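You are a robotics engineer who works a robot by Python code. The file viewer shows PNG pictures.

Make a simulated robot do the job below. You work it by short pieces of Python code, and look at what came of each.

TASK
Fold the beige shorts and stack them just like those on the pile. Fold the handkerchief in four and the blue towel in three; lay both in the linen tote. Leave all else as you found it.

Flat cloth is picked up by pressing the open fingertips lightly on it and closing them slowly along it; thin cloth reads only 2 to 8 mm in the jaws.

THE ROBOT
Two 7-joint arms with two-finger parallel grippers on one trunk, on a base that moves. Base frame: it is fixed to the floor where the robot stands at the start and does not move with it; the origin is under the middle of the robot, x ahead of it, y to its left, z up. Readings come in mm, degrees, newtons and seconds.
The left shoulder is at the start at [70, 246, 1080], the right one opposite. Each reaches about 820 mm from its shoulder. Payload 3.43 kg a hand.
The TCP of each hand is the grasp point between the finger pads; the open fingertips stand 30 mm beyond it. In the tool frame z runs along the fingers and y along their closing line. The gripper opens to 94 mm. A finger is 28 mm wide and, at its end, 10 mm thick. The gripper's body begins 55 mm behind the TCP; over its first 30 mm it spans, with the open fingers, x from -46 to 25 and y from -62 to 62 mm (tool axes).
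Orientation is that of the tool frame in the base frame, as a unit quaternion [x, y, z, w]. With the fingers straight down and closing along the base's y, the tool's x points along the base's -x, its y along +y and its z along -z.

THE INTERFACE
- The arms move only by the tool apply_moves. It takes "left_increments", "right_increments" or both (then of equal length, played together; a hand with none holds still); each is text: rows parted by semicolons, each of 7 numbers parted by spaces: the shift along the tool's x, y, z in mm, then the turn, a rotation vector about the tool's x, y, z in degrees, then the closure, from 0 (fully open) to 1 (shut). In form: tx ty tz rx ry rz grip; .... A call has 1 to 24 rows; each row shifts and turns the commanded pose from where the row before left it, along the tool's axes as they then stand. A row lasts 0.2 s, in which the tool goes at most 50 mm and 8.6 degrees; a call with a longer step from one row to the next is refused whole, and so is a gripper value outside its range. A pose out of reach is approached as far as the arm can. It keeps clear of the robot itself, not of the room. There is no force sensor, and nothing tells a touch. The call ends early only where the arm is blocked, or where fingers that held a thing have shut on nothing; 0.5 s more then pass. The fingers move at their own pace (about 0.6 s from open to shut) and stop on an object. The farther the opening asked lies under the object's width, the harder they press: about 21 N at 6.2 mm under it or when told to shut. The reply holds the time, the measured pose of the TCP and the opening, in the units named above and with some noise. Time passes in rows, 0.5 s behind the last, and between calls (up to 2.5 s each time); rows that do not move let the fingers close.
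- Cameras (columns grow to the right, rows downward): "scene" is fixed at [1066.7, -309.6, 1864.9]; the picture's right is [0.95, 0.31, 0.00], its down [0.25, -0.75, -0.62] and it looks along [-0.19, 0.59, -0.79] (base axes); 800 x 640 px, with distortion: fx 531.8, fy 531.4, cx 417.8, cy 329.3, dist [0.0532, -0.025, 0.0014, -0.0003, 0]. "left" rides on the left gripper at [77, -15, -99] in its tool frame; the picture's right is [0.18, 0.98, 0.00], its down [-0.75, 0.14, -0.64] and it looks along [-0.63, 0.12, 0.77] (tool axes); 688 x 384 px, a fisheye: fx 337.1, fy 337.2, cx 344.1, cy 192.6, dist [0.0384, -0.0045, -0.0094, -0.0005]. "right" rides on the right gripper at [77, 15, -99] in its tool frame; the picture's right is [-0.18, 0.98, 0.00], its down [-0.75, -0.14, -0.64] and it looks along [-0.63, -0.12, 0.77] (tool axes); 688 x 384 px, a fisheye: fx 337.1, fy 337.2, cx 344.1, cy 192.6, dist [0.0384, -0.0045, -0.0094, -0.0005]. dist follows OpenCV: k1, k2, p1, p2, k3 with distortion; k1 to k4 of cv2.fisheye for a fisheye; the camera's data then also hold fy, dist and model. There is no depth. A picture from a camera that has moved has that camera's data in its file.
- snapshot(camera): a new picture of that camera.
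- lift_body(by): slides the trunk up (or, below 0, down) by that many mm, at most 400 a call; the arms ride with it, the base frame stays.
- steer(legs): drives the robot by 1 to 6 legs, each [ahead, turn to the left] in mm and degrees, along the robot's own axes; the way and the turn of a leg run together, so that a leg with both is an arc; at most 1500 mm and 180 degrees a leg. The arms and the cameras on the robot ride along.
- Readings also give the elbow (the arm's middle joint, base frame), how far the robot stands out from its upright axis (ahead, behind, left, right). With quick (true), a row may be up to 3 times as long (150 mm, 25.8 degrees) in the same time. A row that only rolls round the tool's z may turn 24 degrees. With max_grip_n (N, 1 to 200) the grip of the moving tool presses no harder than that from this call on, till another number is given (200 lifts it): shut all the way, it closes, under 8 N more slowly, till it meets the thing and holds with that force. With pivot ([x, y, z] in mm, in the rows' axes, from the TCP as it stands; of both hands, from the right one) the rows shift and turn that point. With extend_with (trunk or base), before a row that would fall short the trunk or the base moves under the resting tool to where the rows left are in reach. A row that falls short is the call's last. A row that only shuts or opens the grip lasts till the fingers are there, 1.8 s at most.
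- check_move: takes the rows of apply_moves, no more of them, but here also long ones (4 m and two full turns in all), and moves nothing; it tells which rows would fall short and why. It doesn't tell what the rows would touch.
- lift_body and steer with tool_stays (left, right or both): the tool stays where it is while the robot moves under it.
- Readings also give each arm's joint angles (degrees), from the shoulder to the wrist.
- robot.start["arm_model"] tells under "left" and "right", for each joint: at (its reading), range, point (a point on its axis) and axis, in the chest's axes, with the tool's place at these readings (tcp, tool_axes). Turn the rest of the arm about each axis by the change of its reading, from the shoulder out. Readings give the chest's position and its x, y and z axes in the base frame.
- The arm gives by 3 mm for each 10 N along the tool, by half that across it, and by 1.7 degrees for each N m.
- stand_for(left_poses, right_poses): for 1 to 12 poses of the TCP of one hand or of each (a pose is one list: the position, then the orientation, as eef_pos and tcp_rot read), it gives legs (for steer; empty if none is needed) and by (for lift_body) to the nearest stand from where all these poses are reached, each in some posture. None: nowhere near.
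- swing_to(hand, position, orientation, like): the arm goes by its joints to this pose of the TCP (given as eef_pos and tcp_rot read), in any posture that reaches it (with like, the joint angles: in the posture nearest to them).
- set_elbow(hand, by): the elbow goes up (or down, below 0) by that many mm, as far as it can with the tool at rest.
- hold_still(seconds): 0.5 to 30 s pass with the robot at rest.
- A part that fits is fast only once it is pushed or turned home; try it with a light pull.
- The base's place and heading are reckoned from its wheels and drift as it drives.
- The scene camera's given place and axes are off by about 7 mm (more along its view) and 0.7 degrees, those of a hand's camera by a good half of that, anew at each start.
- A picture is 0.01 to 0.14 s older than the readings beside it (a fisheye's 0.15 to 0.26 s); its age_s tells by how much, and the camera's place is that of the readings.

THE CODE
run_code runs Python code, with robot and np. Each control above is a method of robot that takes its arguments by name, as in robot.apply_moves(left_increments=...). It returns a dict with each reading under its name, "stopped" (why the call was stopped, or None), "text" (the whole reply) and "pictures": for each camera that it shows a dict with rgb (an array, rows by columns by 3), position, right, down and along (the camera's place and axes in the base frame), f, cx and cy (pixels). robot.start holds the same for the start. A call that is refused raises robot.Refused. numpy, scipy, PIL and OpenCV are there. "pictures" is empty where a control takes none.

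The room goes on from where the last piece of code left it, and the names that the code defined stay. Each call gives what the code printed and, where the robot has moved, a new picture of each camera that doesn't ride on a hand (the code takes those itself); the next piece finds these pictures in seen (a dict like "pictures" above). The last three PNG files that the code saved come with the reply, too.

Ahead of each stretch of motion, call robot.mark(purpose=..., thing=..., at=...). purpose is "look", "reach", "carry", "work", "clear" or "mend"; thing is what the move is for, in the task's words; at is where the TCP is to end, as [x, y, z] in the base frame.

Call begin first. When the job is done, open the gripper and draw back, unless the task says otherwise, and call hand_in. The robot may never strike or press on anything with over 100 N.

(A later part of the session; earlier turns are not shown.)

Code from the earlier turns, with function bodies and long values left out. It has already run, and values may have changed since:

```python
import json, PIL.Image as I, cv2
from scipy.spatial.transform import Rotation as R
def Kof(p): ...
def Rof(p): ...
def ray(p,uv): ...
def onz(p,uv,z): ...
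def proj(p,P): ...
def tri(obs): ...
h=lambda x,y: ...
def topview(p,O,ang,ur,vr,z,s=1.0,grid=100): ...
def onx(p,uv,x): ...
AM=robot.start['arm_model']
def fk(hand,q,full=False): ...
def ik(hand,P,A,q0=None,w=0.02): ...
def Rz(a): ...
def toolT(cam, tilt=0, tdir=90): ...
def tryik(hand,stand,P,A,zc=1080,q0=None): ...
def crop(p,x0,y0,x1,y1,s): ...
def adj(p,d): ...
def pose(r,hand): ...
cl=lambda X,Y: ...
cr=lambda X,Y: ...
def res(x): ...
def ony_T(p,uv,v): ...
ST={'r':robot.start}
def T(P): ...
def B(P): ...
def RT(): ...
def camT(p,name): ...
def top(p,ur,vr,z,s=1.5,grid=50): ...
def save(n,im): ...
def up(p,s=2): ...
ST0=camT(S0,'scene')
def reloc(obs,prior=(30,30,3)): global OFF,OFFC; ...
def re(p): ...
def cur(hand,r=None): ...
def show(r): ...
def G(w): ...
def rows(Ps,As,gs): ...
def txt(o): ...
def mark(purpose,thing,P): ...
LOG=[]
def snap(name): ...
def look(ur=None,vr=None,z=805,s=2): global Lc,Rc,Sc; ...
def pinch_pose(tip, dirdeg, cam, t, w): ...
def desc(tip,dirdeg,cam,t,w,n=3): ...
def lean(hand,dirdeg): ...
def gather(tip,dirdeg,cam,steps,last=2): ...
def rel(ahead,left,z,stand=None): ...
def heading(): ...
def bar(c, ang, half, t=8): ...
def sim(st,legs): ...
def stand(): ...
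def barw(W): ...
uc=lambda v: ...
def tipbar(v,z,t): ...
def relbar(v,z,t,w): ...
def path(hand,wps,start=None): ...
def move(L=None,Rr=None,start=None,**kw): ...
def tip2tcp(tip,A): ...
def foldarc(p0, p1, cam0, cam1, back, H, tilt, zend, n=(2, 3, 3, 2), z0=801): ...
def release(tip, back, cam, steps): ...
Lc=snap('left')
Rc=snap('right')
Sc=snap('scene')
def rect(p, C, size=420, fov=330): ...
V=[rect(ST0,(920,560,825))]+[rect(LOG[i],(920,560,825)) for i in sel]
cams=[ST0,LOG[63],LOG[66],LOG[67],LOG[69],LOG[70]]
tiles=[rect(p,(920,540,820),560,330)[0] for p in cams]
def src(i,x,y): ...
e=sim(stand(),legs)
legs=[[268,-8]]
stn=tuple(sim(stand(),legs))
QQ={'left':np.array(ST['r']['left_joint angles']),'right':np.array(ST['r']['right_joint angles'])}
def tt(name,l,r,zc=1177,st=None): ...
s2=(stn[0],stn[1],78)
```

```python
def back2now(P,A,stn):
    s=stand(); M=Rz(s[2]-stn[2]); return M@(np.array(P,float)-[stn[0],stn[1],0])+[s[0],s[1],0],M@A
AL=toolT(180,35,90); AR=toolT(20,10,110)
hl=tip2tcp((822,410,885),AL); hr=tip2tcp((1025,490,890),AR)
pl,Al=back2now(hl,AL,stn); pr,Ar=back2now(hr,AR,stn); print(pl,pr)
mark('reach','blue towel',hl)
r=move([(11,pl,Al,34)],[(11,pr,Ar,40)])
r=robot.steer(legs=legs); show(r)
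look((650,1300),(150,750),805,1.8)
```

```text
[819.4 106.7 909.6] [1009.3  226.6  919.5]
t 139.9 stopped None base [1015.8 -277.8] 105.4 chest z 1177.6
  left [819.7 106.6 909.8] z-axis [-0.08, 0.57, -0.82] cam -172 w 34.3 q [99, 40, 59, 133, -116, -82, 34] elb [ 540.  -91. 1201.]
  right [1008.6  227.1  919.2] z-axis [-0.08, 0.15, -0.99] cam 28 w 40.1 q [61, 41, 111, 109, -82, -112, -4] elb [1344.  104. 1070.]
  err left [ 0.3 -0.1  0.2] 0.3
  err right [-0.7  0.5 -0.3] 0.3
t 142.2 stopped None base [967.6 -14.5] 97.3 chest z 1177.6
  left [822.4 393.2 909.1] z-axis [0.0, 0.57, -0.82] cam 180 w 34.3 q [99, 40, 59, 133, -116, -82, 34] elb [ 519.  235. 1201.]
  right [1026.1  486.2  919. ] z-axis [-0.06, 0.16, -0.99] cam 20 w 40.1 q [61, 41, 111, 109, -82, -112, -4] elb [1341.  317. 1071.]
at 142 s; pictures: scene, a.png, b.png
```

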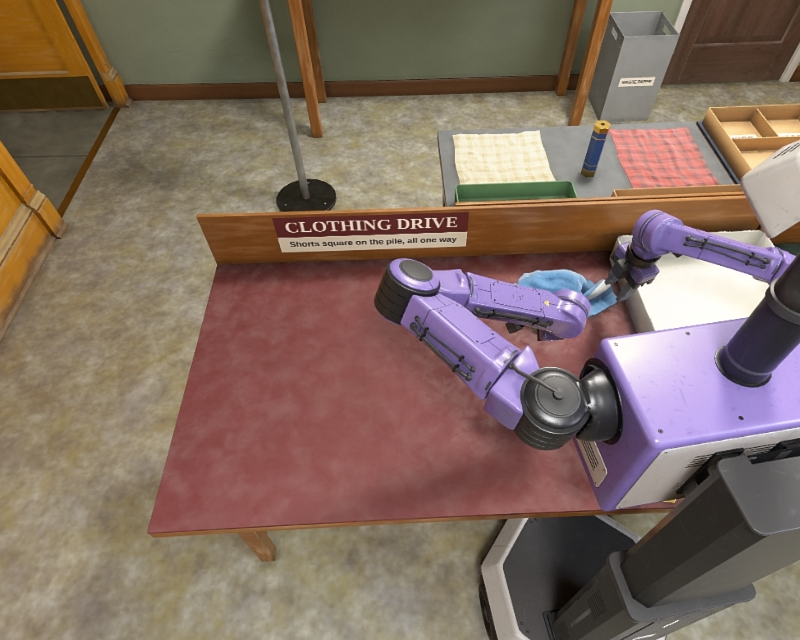

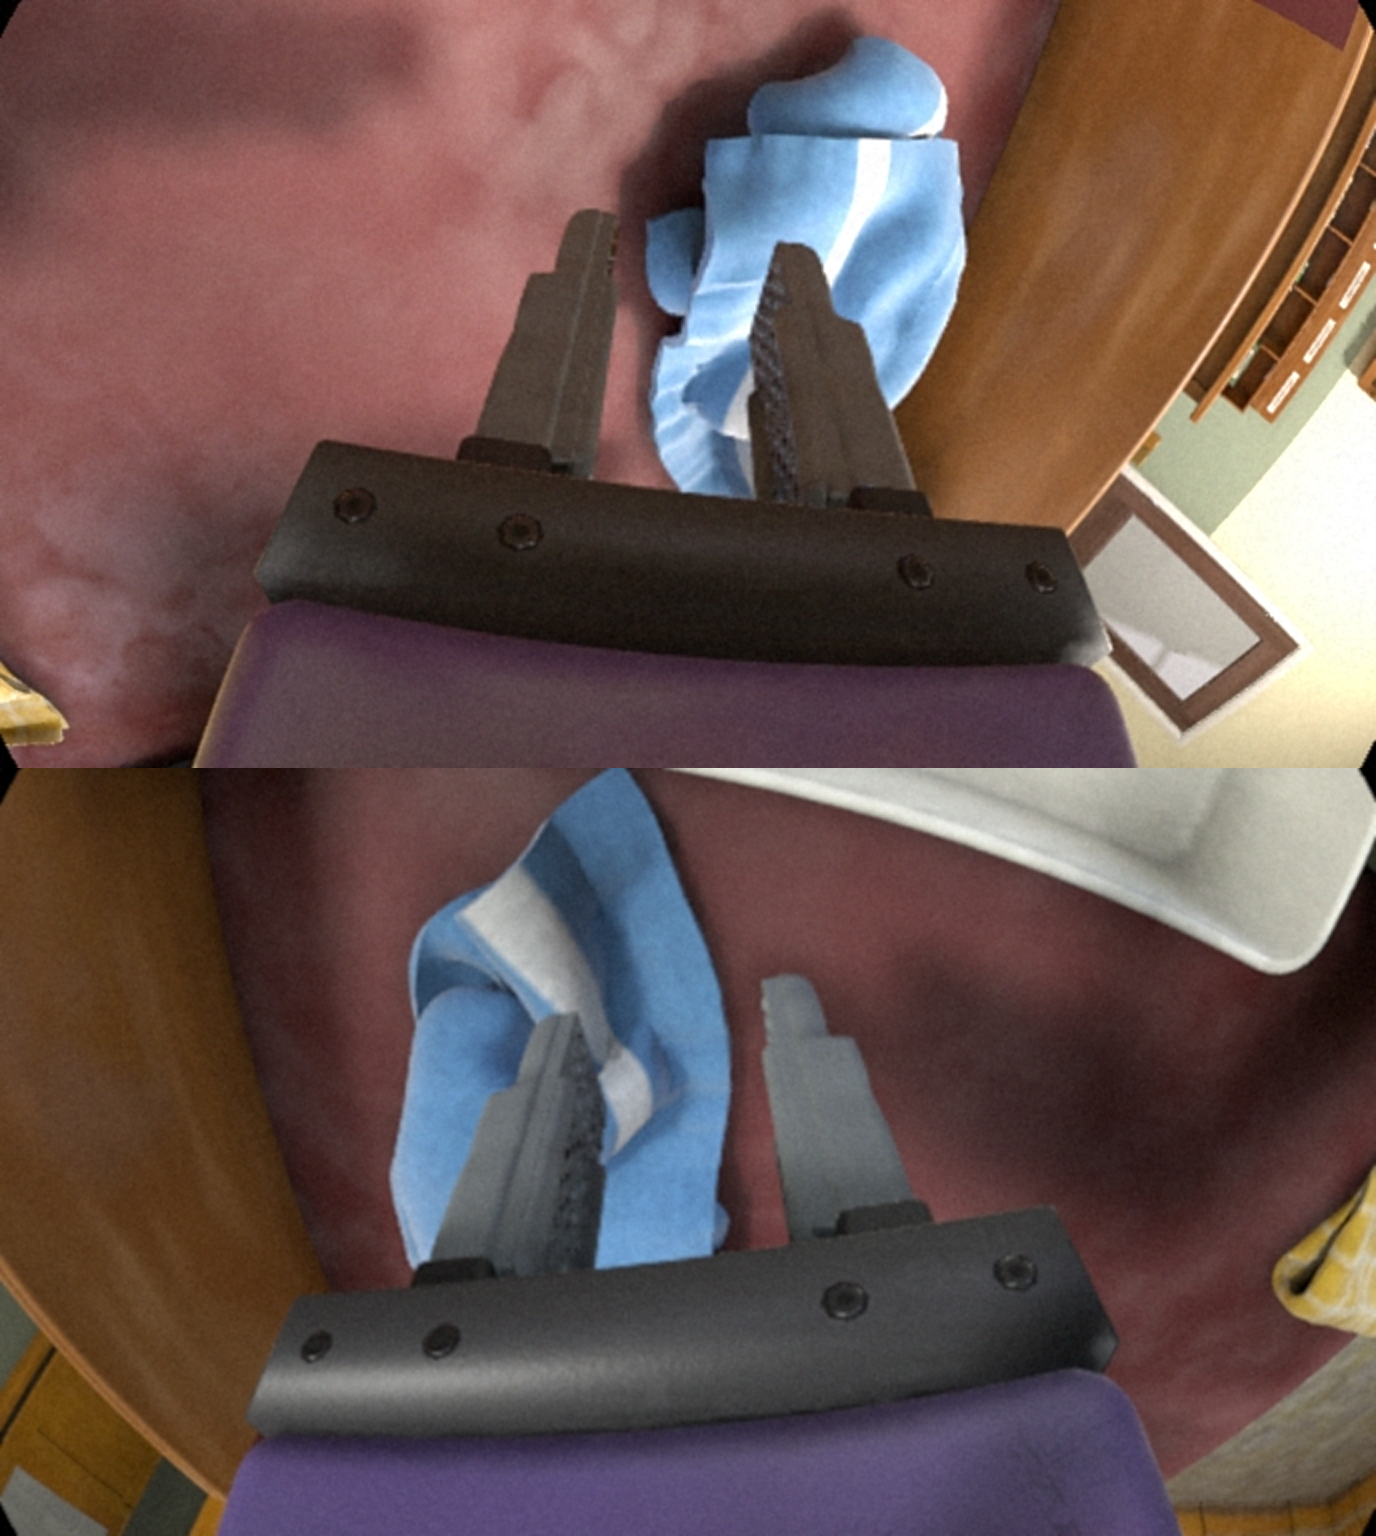

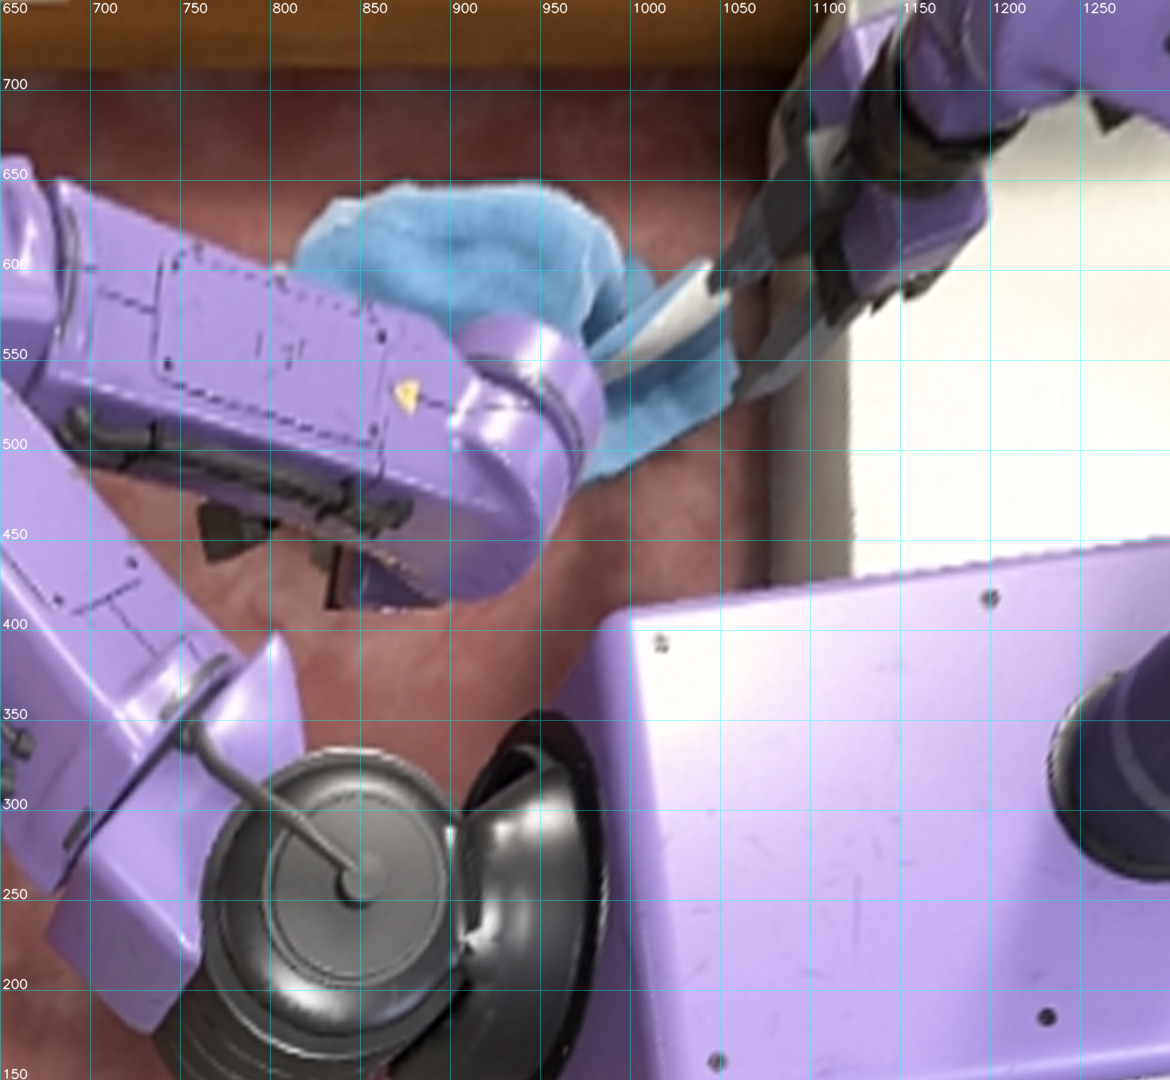

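```python
def ov(p,lines,s=2,base=None):
    im=up(p,s) if base is None else base
    for Ln in lines:
        Ln=np.array(Ln,float)
        P=np.vstack([np.linspace(Ln[i],Ln[i+1],20) for i in range(len(Ln)-1)]) if len(Ln)>1 else Ln
        for x,y in proj(p,P):
            if -50<x<900 and -50<y<700: cv2.circle(im,(int((x+.5)*s),int((y+.5)*s)),2 if len(Ln)>1 else 4,(255,0,0) if len(Ln)>1 else (0,255,0),-1)
    return im
L_=[[(600,718,798),(1100,718,798)],[(1082,700,885),(1082,347,885),(1462,347,885)],[(812.9,457.5,824.8)],[(1055.5,519.9,812.6)],[(900,14,800),(900,158,800),(1048,158,800),(1048,14,800)]]
save('a',np.vstack([ov(Lc,L_),ov(Rc,L_)]))
def tips(hand):
    p,A=cur(hand); w=ST['r'][hand+'_gripper_width']
    return [[p+A@[x,s*w/2,30] for x in(-8,8)] for s in(-1,1)]
im=ov(Sc,tips('right')+tips('left')+L_,4); save('b',im[800:1500,1900:2900])
print(tri([(cams[0],src(0,133,345)),(cams[2],src(2,173,325)),(cams[4],src(4,161,306)),(Lc,h(706,140))]))
```

```text
(array([813.8, 458.2, 824.2]), [2.6, 1.0, 1.7, 1.5])
at 142 s; pictures: a.png, b.png
```

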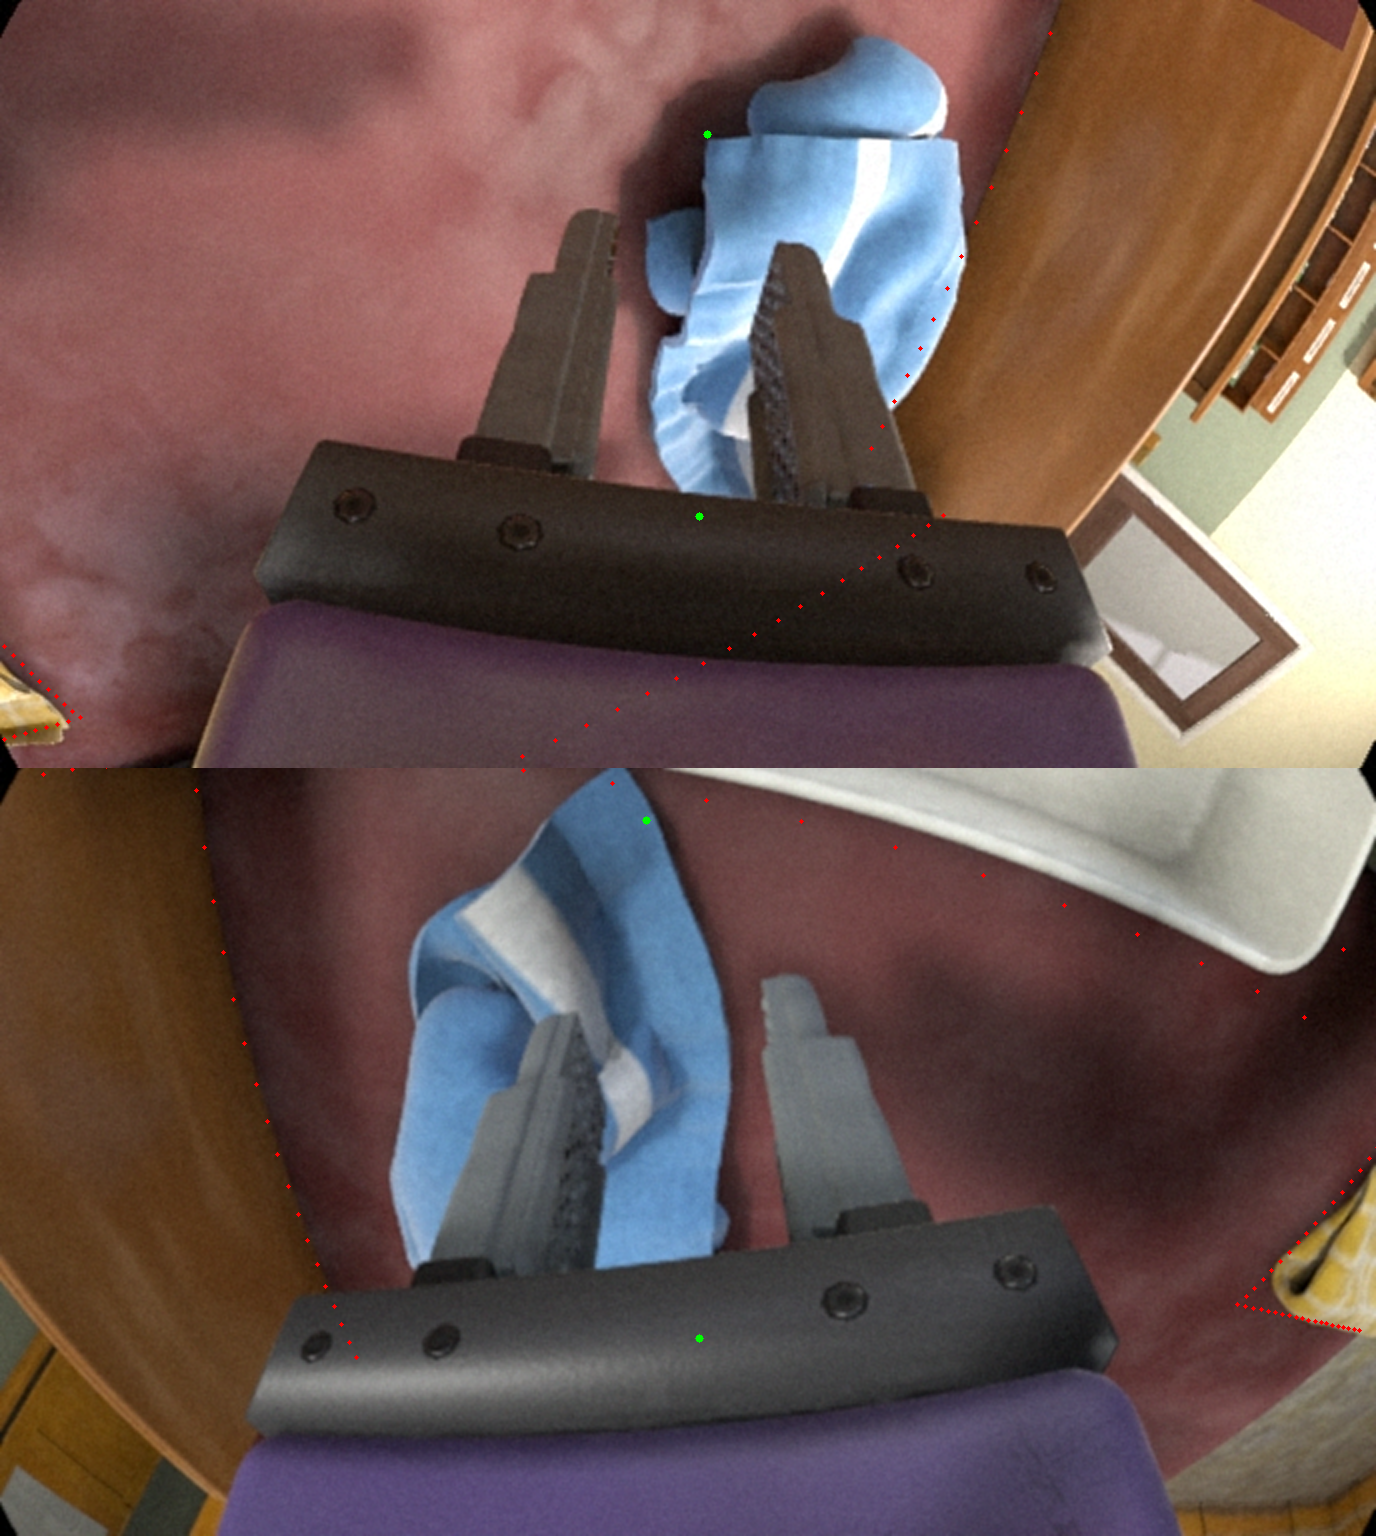

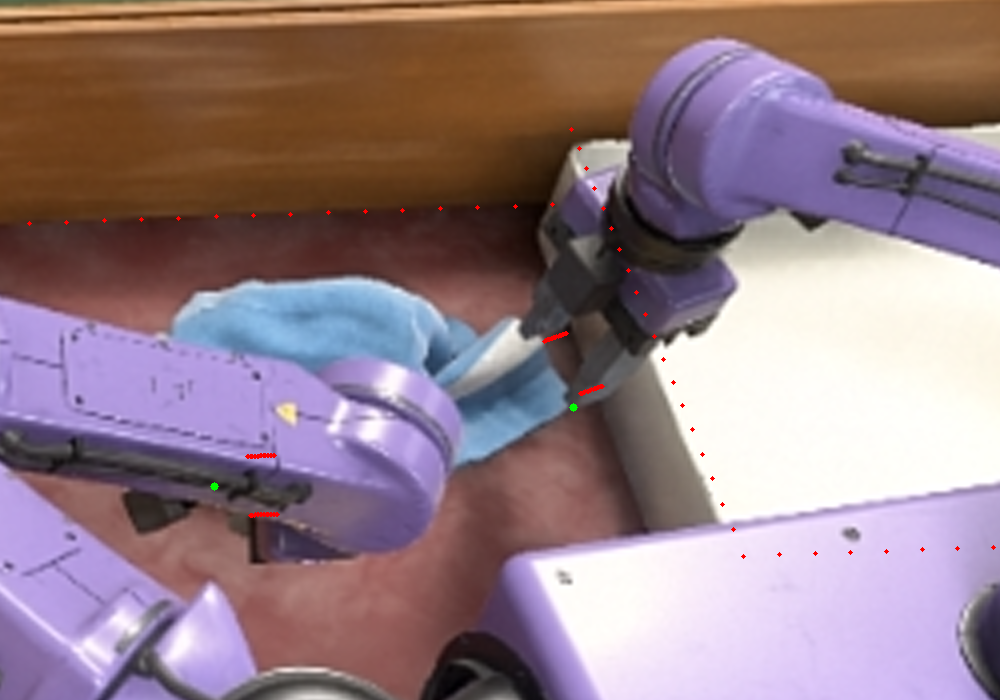

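```python
print('R edge',[onz(Rc,h(x,y-768),805).round().tolist() for x,y in[(628,770),(650,805),(683,890),(712,965),(730,1060),(720,1160),(714,1250)]])
print('R side',[onz(Rc,h(x,y-768),805).round().tolist() for x,y in[(610,770),(555,812)]])
print('R corner',tri([(cams[1],src(1,381,206)),(cams[3],h(108,1133-768)),(Rc,h(622,-8))]))
print('tote rim',[onz(Rc,h(x,y-768),882).round().tolist() for x,y in[(665,770),(900,832),(1150,920),(1280,975),(1340,925)]])
M=[rect(p,(920,540,820),560,330)[1] for p in cams]
def s2(i,x,y): return M[i][y,x]
F={'corner':[(0,167,430),(2,1334-1120,409),(4,760-560,948-560),('L',706,140)],
 'stripeL':[(0,111,345),(2,1255-1120,319),('L',860,140)],
 'lowcorner':[(0,236,434),(2,1418-1120,409),(4,848-560,955-560),('L',646,219)],
 'kink':[(0,213,404),(2,1368-1120,384),(4,806-560,922-560),('L',712,238)],
 'lowfold':[(0,127,416),(2,1272-1120,415),(4,712-560,955-560),('L',750,112)],
 'sideend':[(2,1195-1120,273),('L',958,141),(0,72,272)]}
for k,v in F.items():
    print(k,tri([(Lc,h(x,y)) if i=='L' else (cams[i],s2(i,x,y)) for i,x,y in v]))
save('a',top(Rc,(920,1120),(420,660),805,4,20)); save('b',top(Lc,(740,940),(400,620),828,4,20))
```

```text
R edge [[1068.0, 529.0, 805.0], [1058.0, 521.0, 805.0], [1032.0, 506.0, 805.0], [1007.0, 491.0, 805.0], [971.0, 477.0, 805.0], [920.0, 471.0, 805.0], [862.0, 462.0, 805.0]]
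R side [[1067.0, 535.0, 805.0], [1051.0, 551.0, 805.0]]
R corner (array([1062.3,  528.3,  804.6]), [3.3, 11.6, 9.4])
tote rim [[1086.0, 505.0, 882.0], [1085.0, 458.0, 882.0], [1085.0, 400.0, 882.0], [1088.0, 359.0, 882.0], [1106.0, 349.0, 882.0]]
corner (array([815.1, 459.5, 823.1]), [2.1, 1.4, 1.9, 0.8])
stripeL (array([806.3, 508.1, 847.4]), [5.4, 3.5, 2.0])
lowcorner (array([851. , 450. , 810.8]), [0.8, 1.2, 1.5, 0.7])
kink (array([848.6, 473.4, 817.3]), [2.6, 5.2, 1.1, 8.5])
lowfold (array([806.9, 489.7, 808.4]), [5.7, 2.6, 3.4, 5.2])
sideend (array([808.1, 572.7, 846. ]), [3.9, 0.9, 4.7])
at 142 s; pictures: a.png, b.png
```

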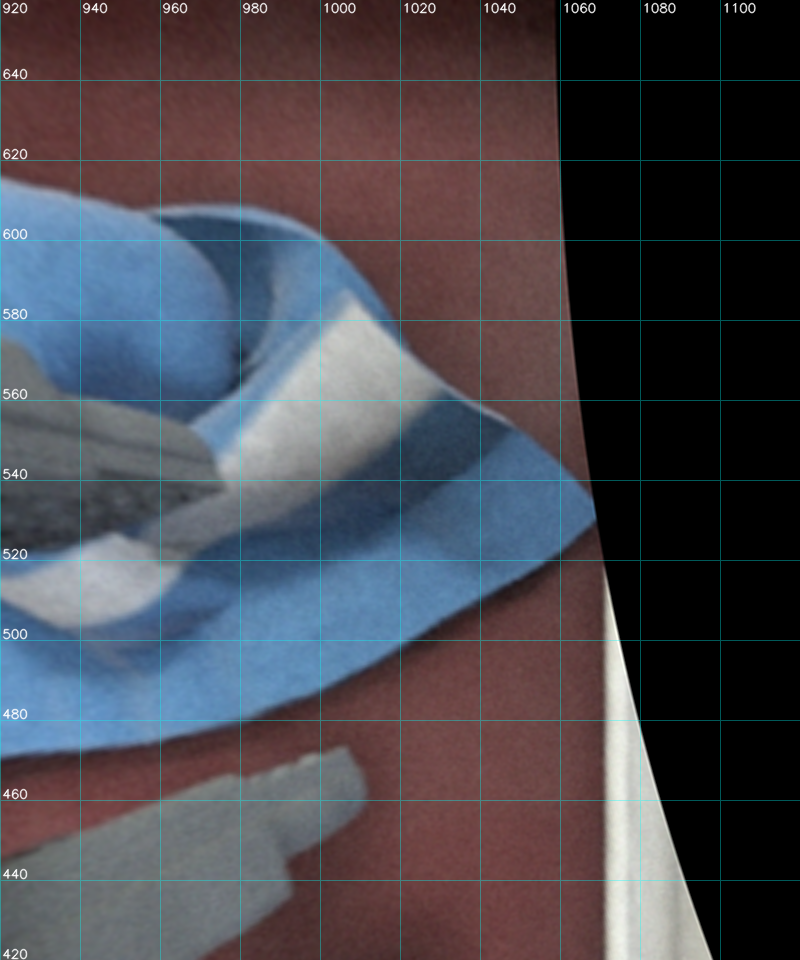

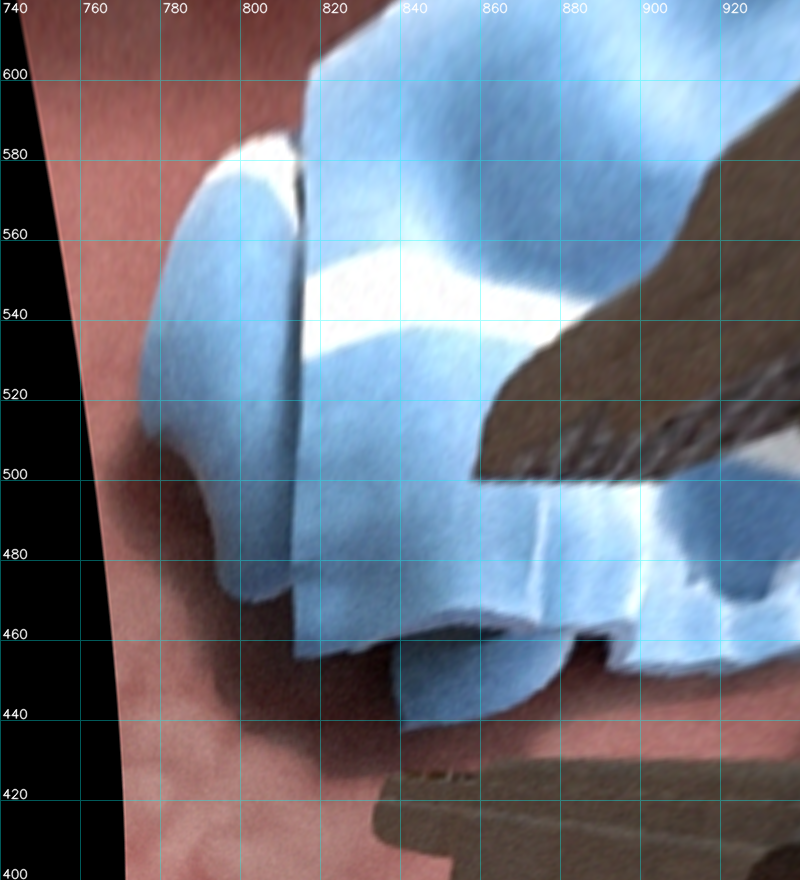

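```python
def pp(tip,dirdeg,cam,t,w,side=0):
    A0=toolT(cam,t,dirdeg); d=np.array([np.cos(np.radians(dirdeg))*np.cos(np.radians(t)),np.sin(np.radians(dirdeg))*np.cos(np.radians(t)),np.sin(np.radians(t))])
    A=A0@R.from_rotvec([0,np.radians(side),0]).as_matrix()   # fingers lean toward the camera side
    return np.array(tip,float)-30*A[:,2]-w/2*d,A
tipR=np.array([1033,537,801.3]); tipL=np.array([828,489,837.])
pr,Ar=pp(tipR+[-2,-2,26],113,23,3,38,10); pl,Al=pp(tipL+[0,-22,10],90,180,47,34)
print(Ar[:,2],[ (pp(tipR,113,23,3,38,10)[0]+Ar@[x,y,-55]).round().tolist() for x in(25,) for y in(-62,62)])
mark('reach','blue towel',pp(tipL,90,180,47,34)[0])
r=move([(5,pl,Al,34)],[(5,pr,Ar,38)])
L1,R1=Lc,Rc
look()
def tipsP(p,A,w): return [[p+A@[x,s*w/2,30] for x in(-8,8)] for s in(-1,1)]
save('a',np.vstack([ov(Lc,tipsP(*pp(tipL,90,180,47,34),34)),ov(Rc,tipsP(*pp(tipR,113,23,3,38,10),38))]))
```

```text
[ 0.1  0.1 -1. ] [[1027.0, 576.0, 891.0], [1075.0, 462.0, 885.0]]
t 143.8 stopped None base [967.6 -14.5] 97.3 chest z 1177.2
  left [828.3 432.7 855.7] z-axis [-0.0, 0.73, -0.68] cam -180 w 34.3 q [89, 33, 55, 123, -140, -82, 44] elb [ 543.  255. 1156.]
  right [1034.8  513.   856.9] z-axis [0.14, 0.11, -0.98] cam 22 w 37.0 q [61, 33, 105, 94, -85, -116, -9] elb [1303.  330. 1057.]
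  err left [ 0.3 -0.8  0.7] 0.1
  err right [ 0.5 -1.1  1.1] 0.2
at 144 s; pictures: scene, a.png
```

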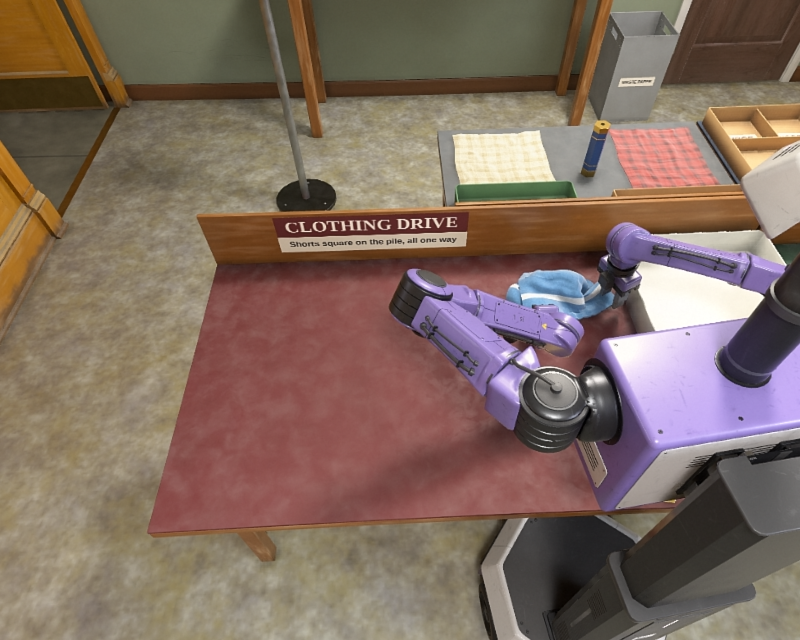

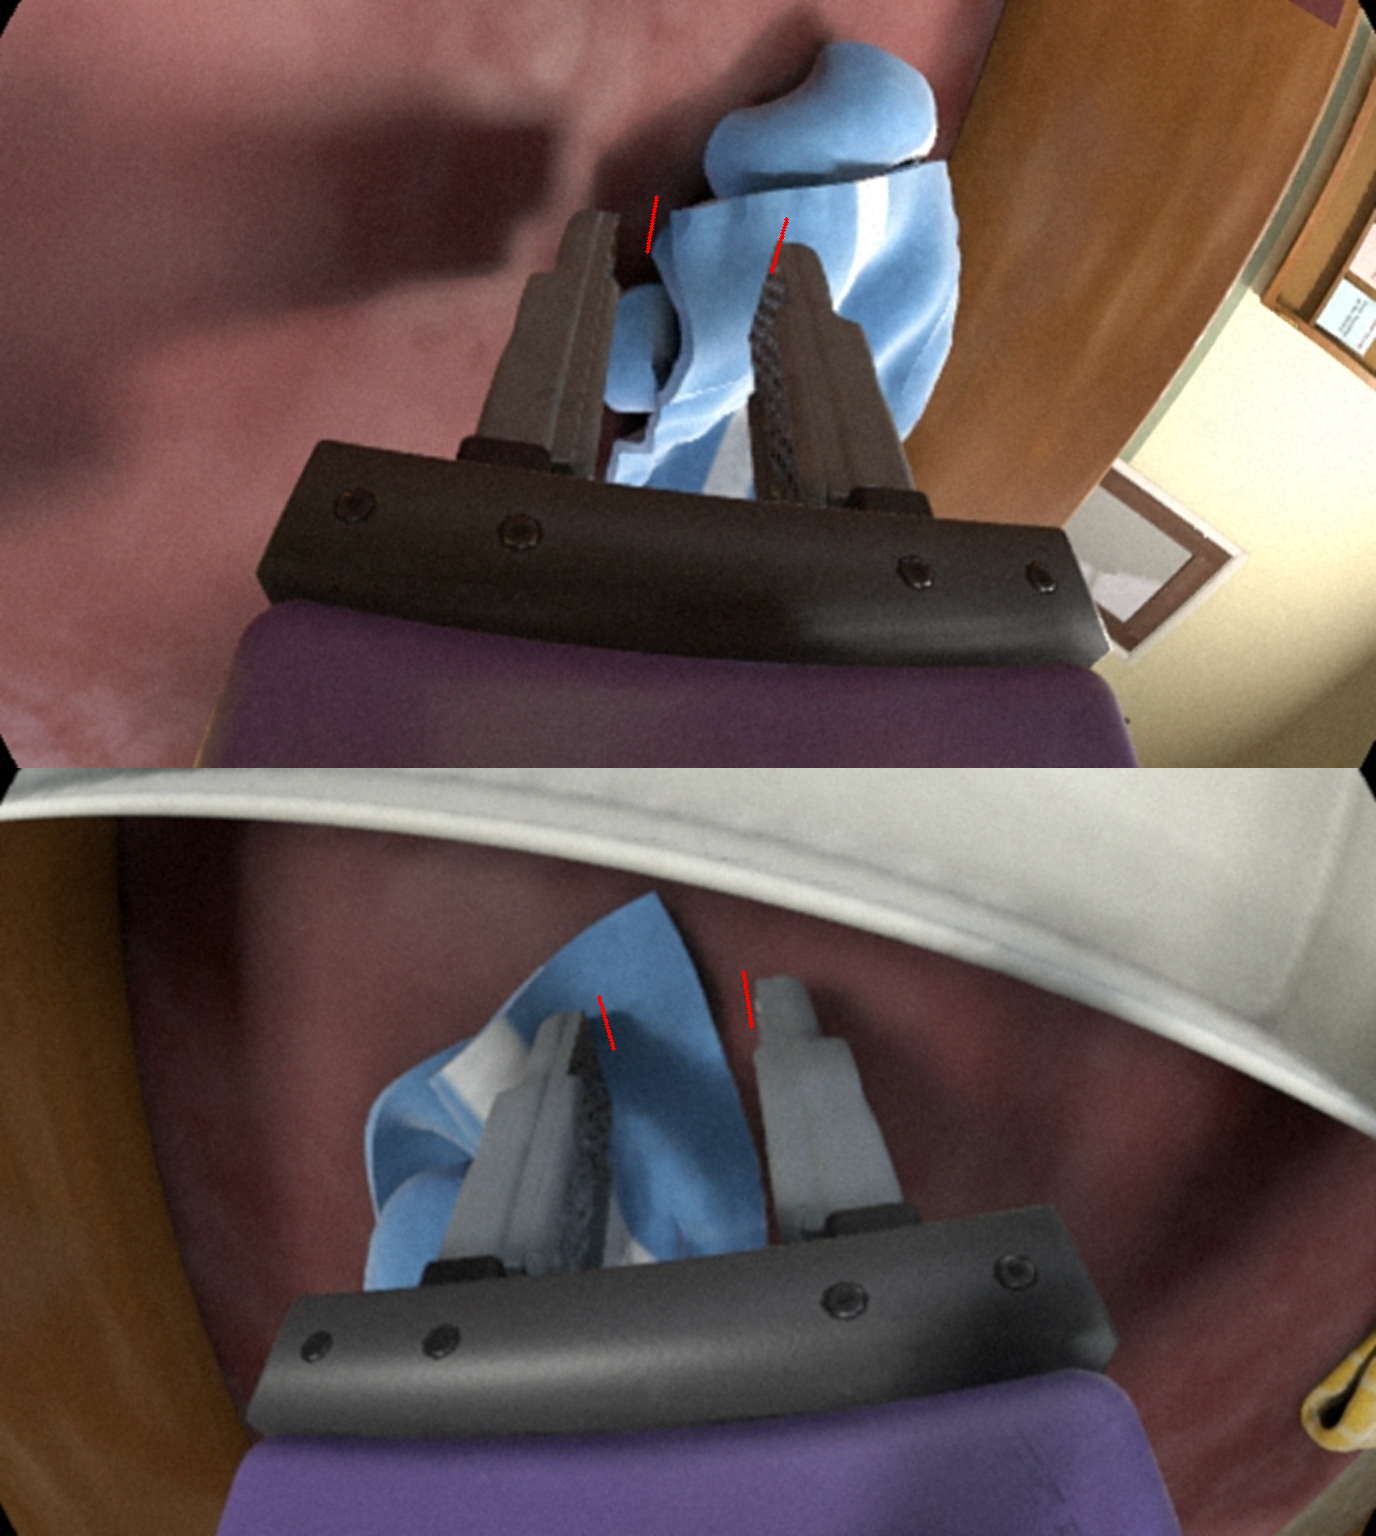

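```python
print('corner',tri([(L1,h(706,140)),(Lc,h(672,212))]))
print('stripe',tri([(L1,h(860,140)),(Lc,h(857,181))]))
print('lowfold',tri([(L1,h(749,112)),(Lc,h(705,160))]))
print('kink',tri([(L1,h(703,182)),(Lc,h(654,254))]))
print('Rcorner',tri([(R1,h(622,-8)),(Rc,h(655,892-768))]), onz(Rc,h(655,892-768),805))
print('Rstripe',tri([(R1,h(516,866-768)),(Rc,h(504,1016-768))]))
print('rim',[onz(Rc,h(x,y-768),882).round().tolist() for x,y in[(200,818),(660,875),(1100,1015)]])
save('a',crop(Lc,260,40,480,240,5))
```

```text
corner (array([814.4, 455. , 827.5]), [0.6, 0.6])
stripe (array([810. , 512. , 842.4]), [0.5, 0.5])
lowfold (array([812.6, 486.2, 810.1]), [1.5, 1.5])
kink (array([838.9, 471.9, 810.2]), [0.9, 0.9])
Rcorner (array([1071.6,  530.7,  808.3]), [0.3, 0.3]) [1070.8  530.9  805. ]
Rstripe (array([1027.9,  565.7,  800.1]), [0.1, 0.1])
rim [[1086.0, 597.0, 882.0], [1087.0, 524.0, 882.0], [1086.0, 459.0, 882.0]]
at 144 s; pictures: a.png
```

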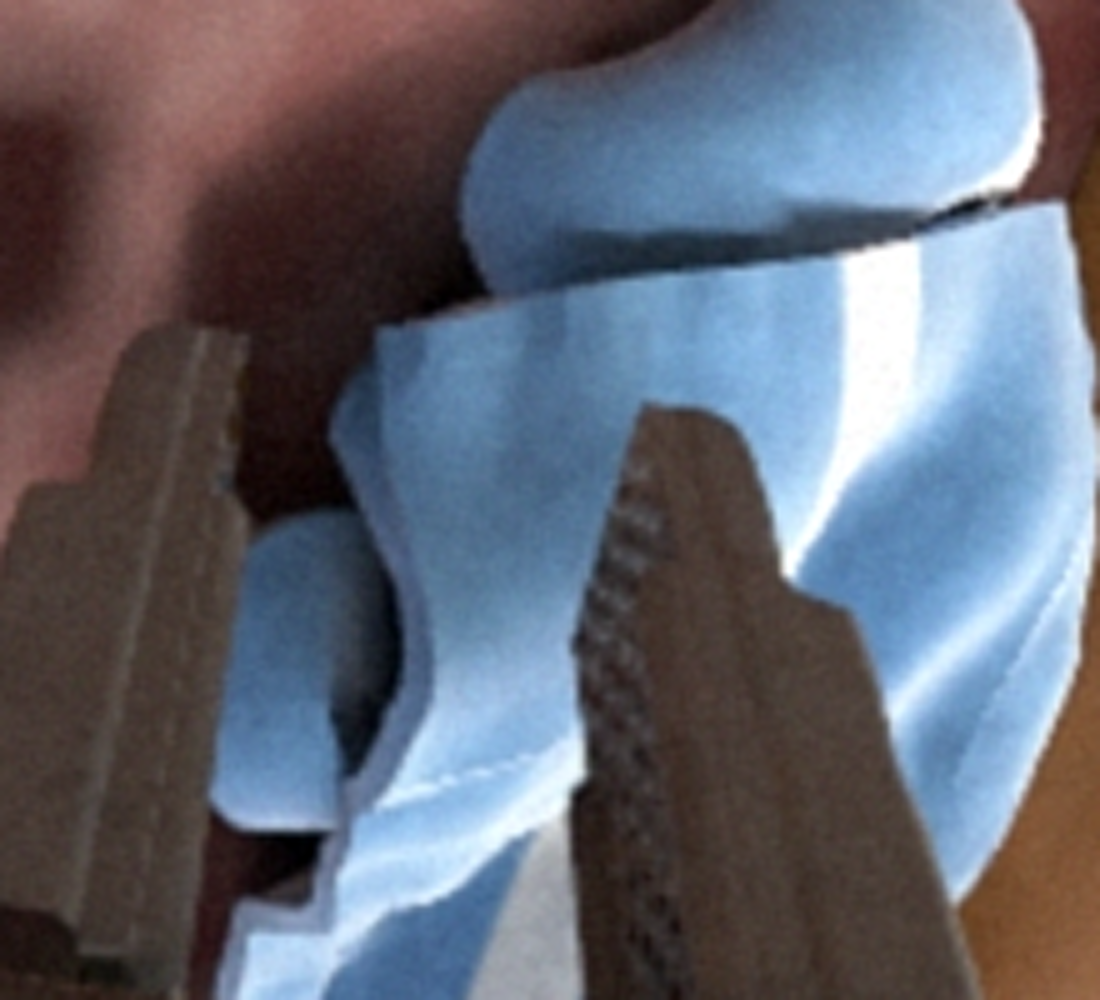

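```python
tipR=np.array([1036,540,801.5]); tipL=np.array([827,488,837.])
def W(n,tip,d,c,t,w,s=0): return (n,*pp(tip,d,c,t,w,s),w)
Lw=[W(2,tipL+[0,-9,2],90,180,47,34),W(2,tipL,90,180,47,34),W(2,tipL+[0,-4,-3],90,180,47,24),W(2,tipL+[0,-8,-6],90,180,47,14),W(2,tipL+[0,-10,-8],90,180,47,5),(2,None,None,0),(2,None,None,0)]
Rw=[W(2,tipR+[0,0,8],113,23,3,37,12),W(2,tipR,113,23,3,37,12),W(2,tipR,113,23,3,26,12),W(2,tipR,113,23,3,15,12),W(2,tipR,113,23,3,5,12),(2,None,None,0),(2,None,None,0)]
r=move(Lw,Rw,start='cmd')
look()
```

```text
t 147.8 stopped None base [967.6 -14.5] 97.3 chest z 1177.0
  left [826.5 454.  847.8] z-axis [-0.0, 0.73, -0.68] cam -180 w 3.4 q [89, 32, 55, 118, -140, -78, 42] elb [ 549.  259. 1156.]
  right [1031.5  532.3  835. ] z-axis [0.17, 0.13, -0.98] cam 22 w 3.4 q [60, 29, 104, 87, -90, -113, -13] elb [1285.  333. 1050.]
  err left [-0.5 -0.4  0.2] 0.3
  err right [-0.4 -1.5  4.3] 0.4
at 148 s; pictures: scene, a.png
```

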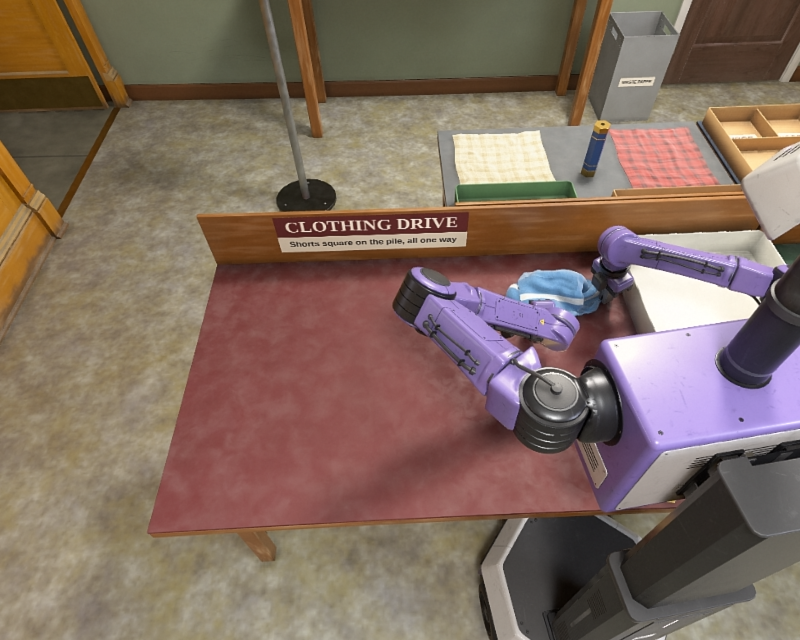

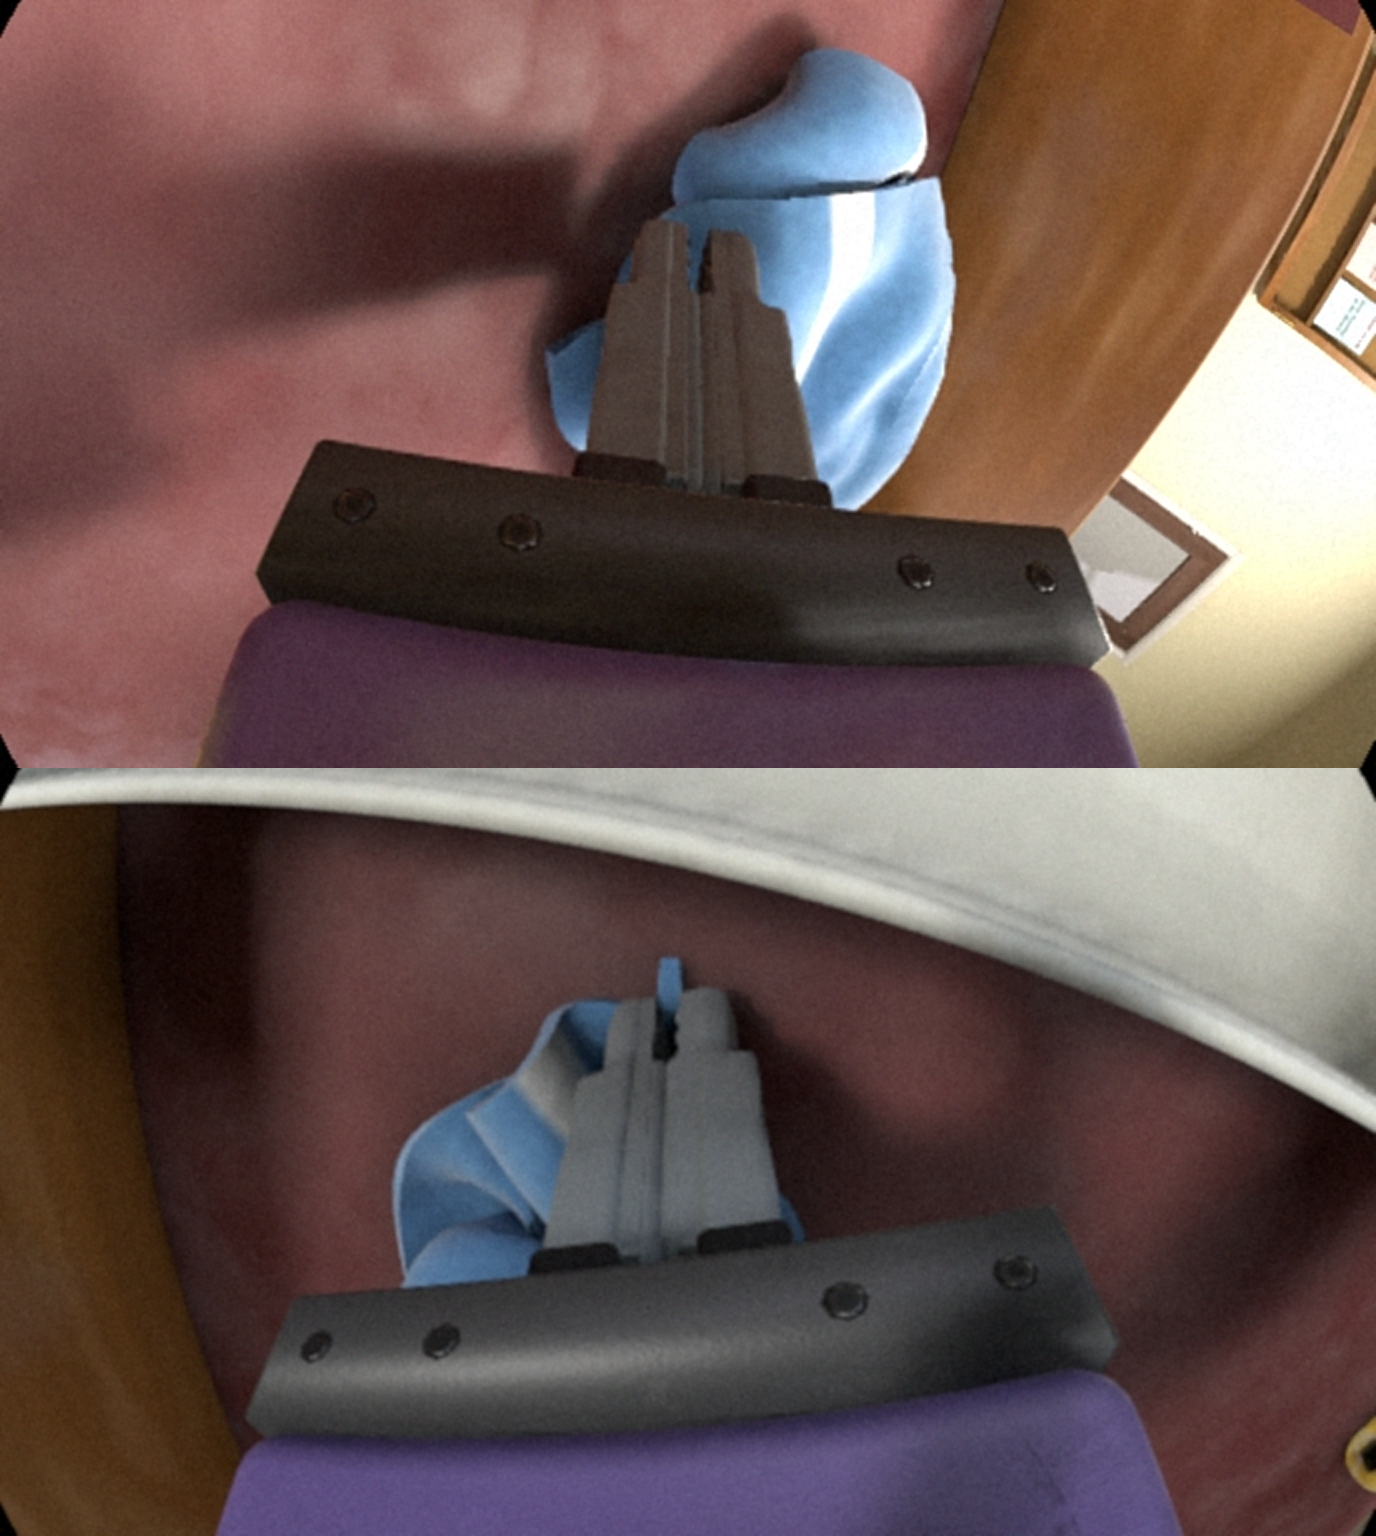

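```python
save('c',crop(Lc,270,60,450,200,6))
def ht(c,half,t,n,ang=90,dz=0):
    # fingertips of both hands on a bar centred at c, fingers leaning t toward ang
    nn=Rz(ang)@[0,half,0]; c=np.array(c,float); Al=toolT(ang+90,t,ang); Ar=toolT(ang-90,t,ang)
    return (n,tip2tcp(c+nn+[0,0,dz],Al),Al,None),(n,tip2tcp(c-nn-[0,0,dz],Ar),Ar,None)
def two(*ws): return [w[0] for w in ws],[w[1] for w in ws]
Al=toolT(180,40,90); Ar=pp(tipR,105,15,10,0,6)[1]
w0=((4,tip2tcp((812,490,885),Al),Al,None),(4,tip2tcp((1026,535,880),Ar),Ar,None))
Lw,Rw=two(w0,ht((890,535,1040),113,30,6))
mark('work','blue towel',Rw[-1][1])
r=move(Lw,Rw,start='cmd')
look(); save('b',crop(Sc,420,120,720,400,4))
```

```text
t 151.2 stopped None base [967.6 -14.5] 97.3 chest z 1177.8
  left [ 777.2  519.8 1066.1] z-axis [-0.0, 0.5, -0.87] cam -180 w 2.4 q [118, 40, 67, 109, -77, -76, -4] elb [ 521.  213. 1280.]
  right [1004.   519.2 1066.4] z-axis [0.0, 0.5, -0.87] cam 0 w 3.1 q [78, 36, 111, 113, -80, -125, 28] elb [1317.  349. 1137.]
  err left [ 0.2 -0.2  0.1] 0.2
  err right [ 1.  -0.8  0.4] 0.2
at 151 s; pictures: scene, c.png, a.png, b.png
```

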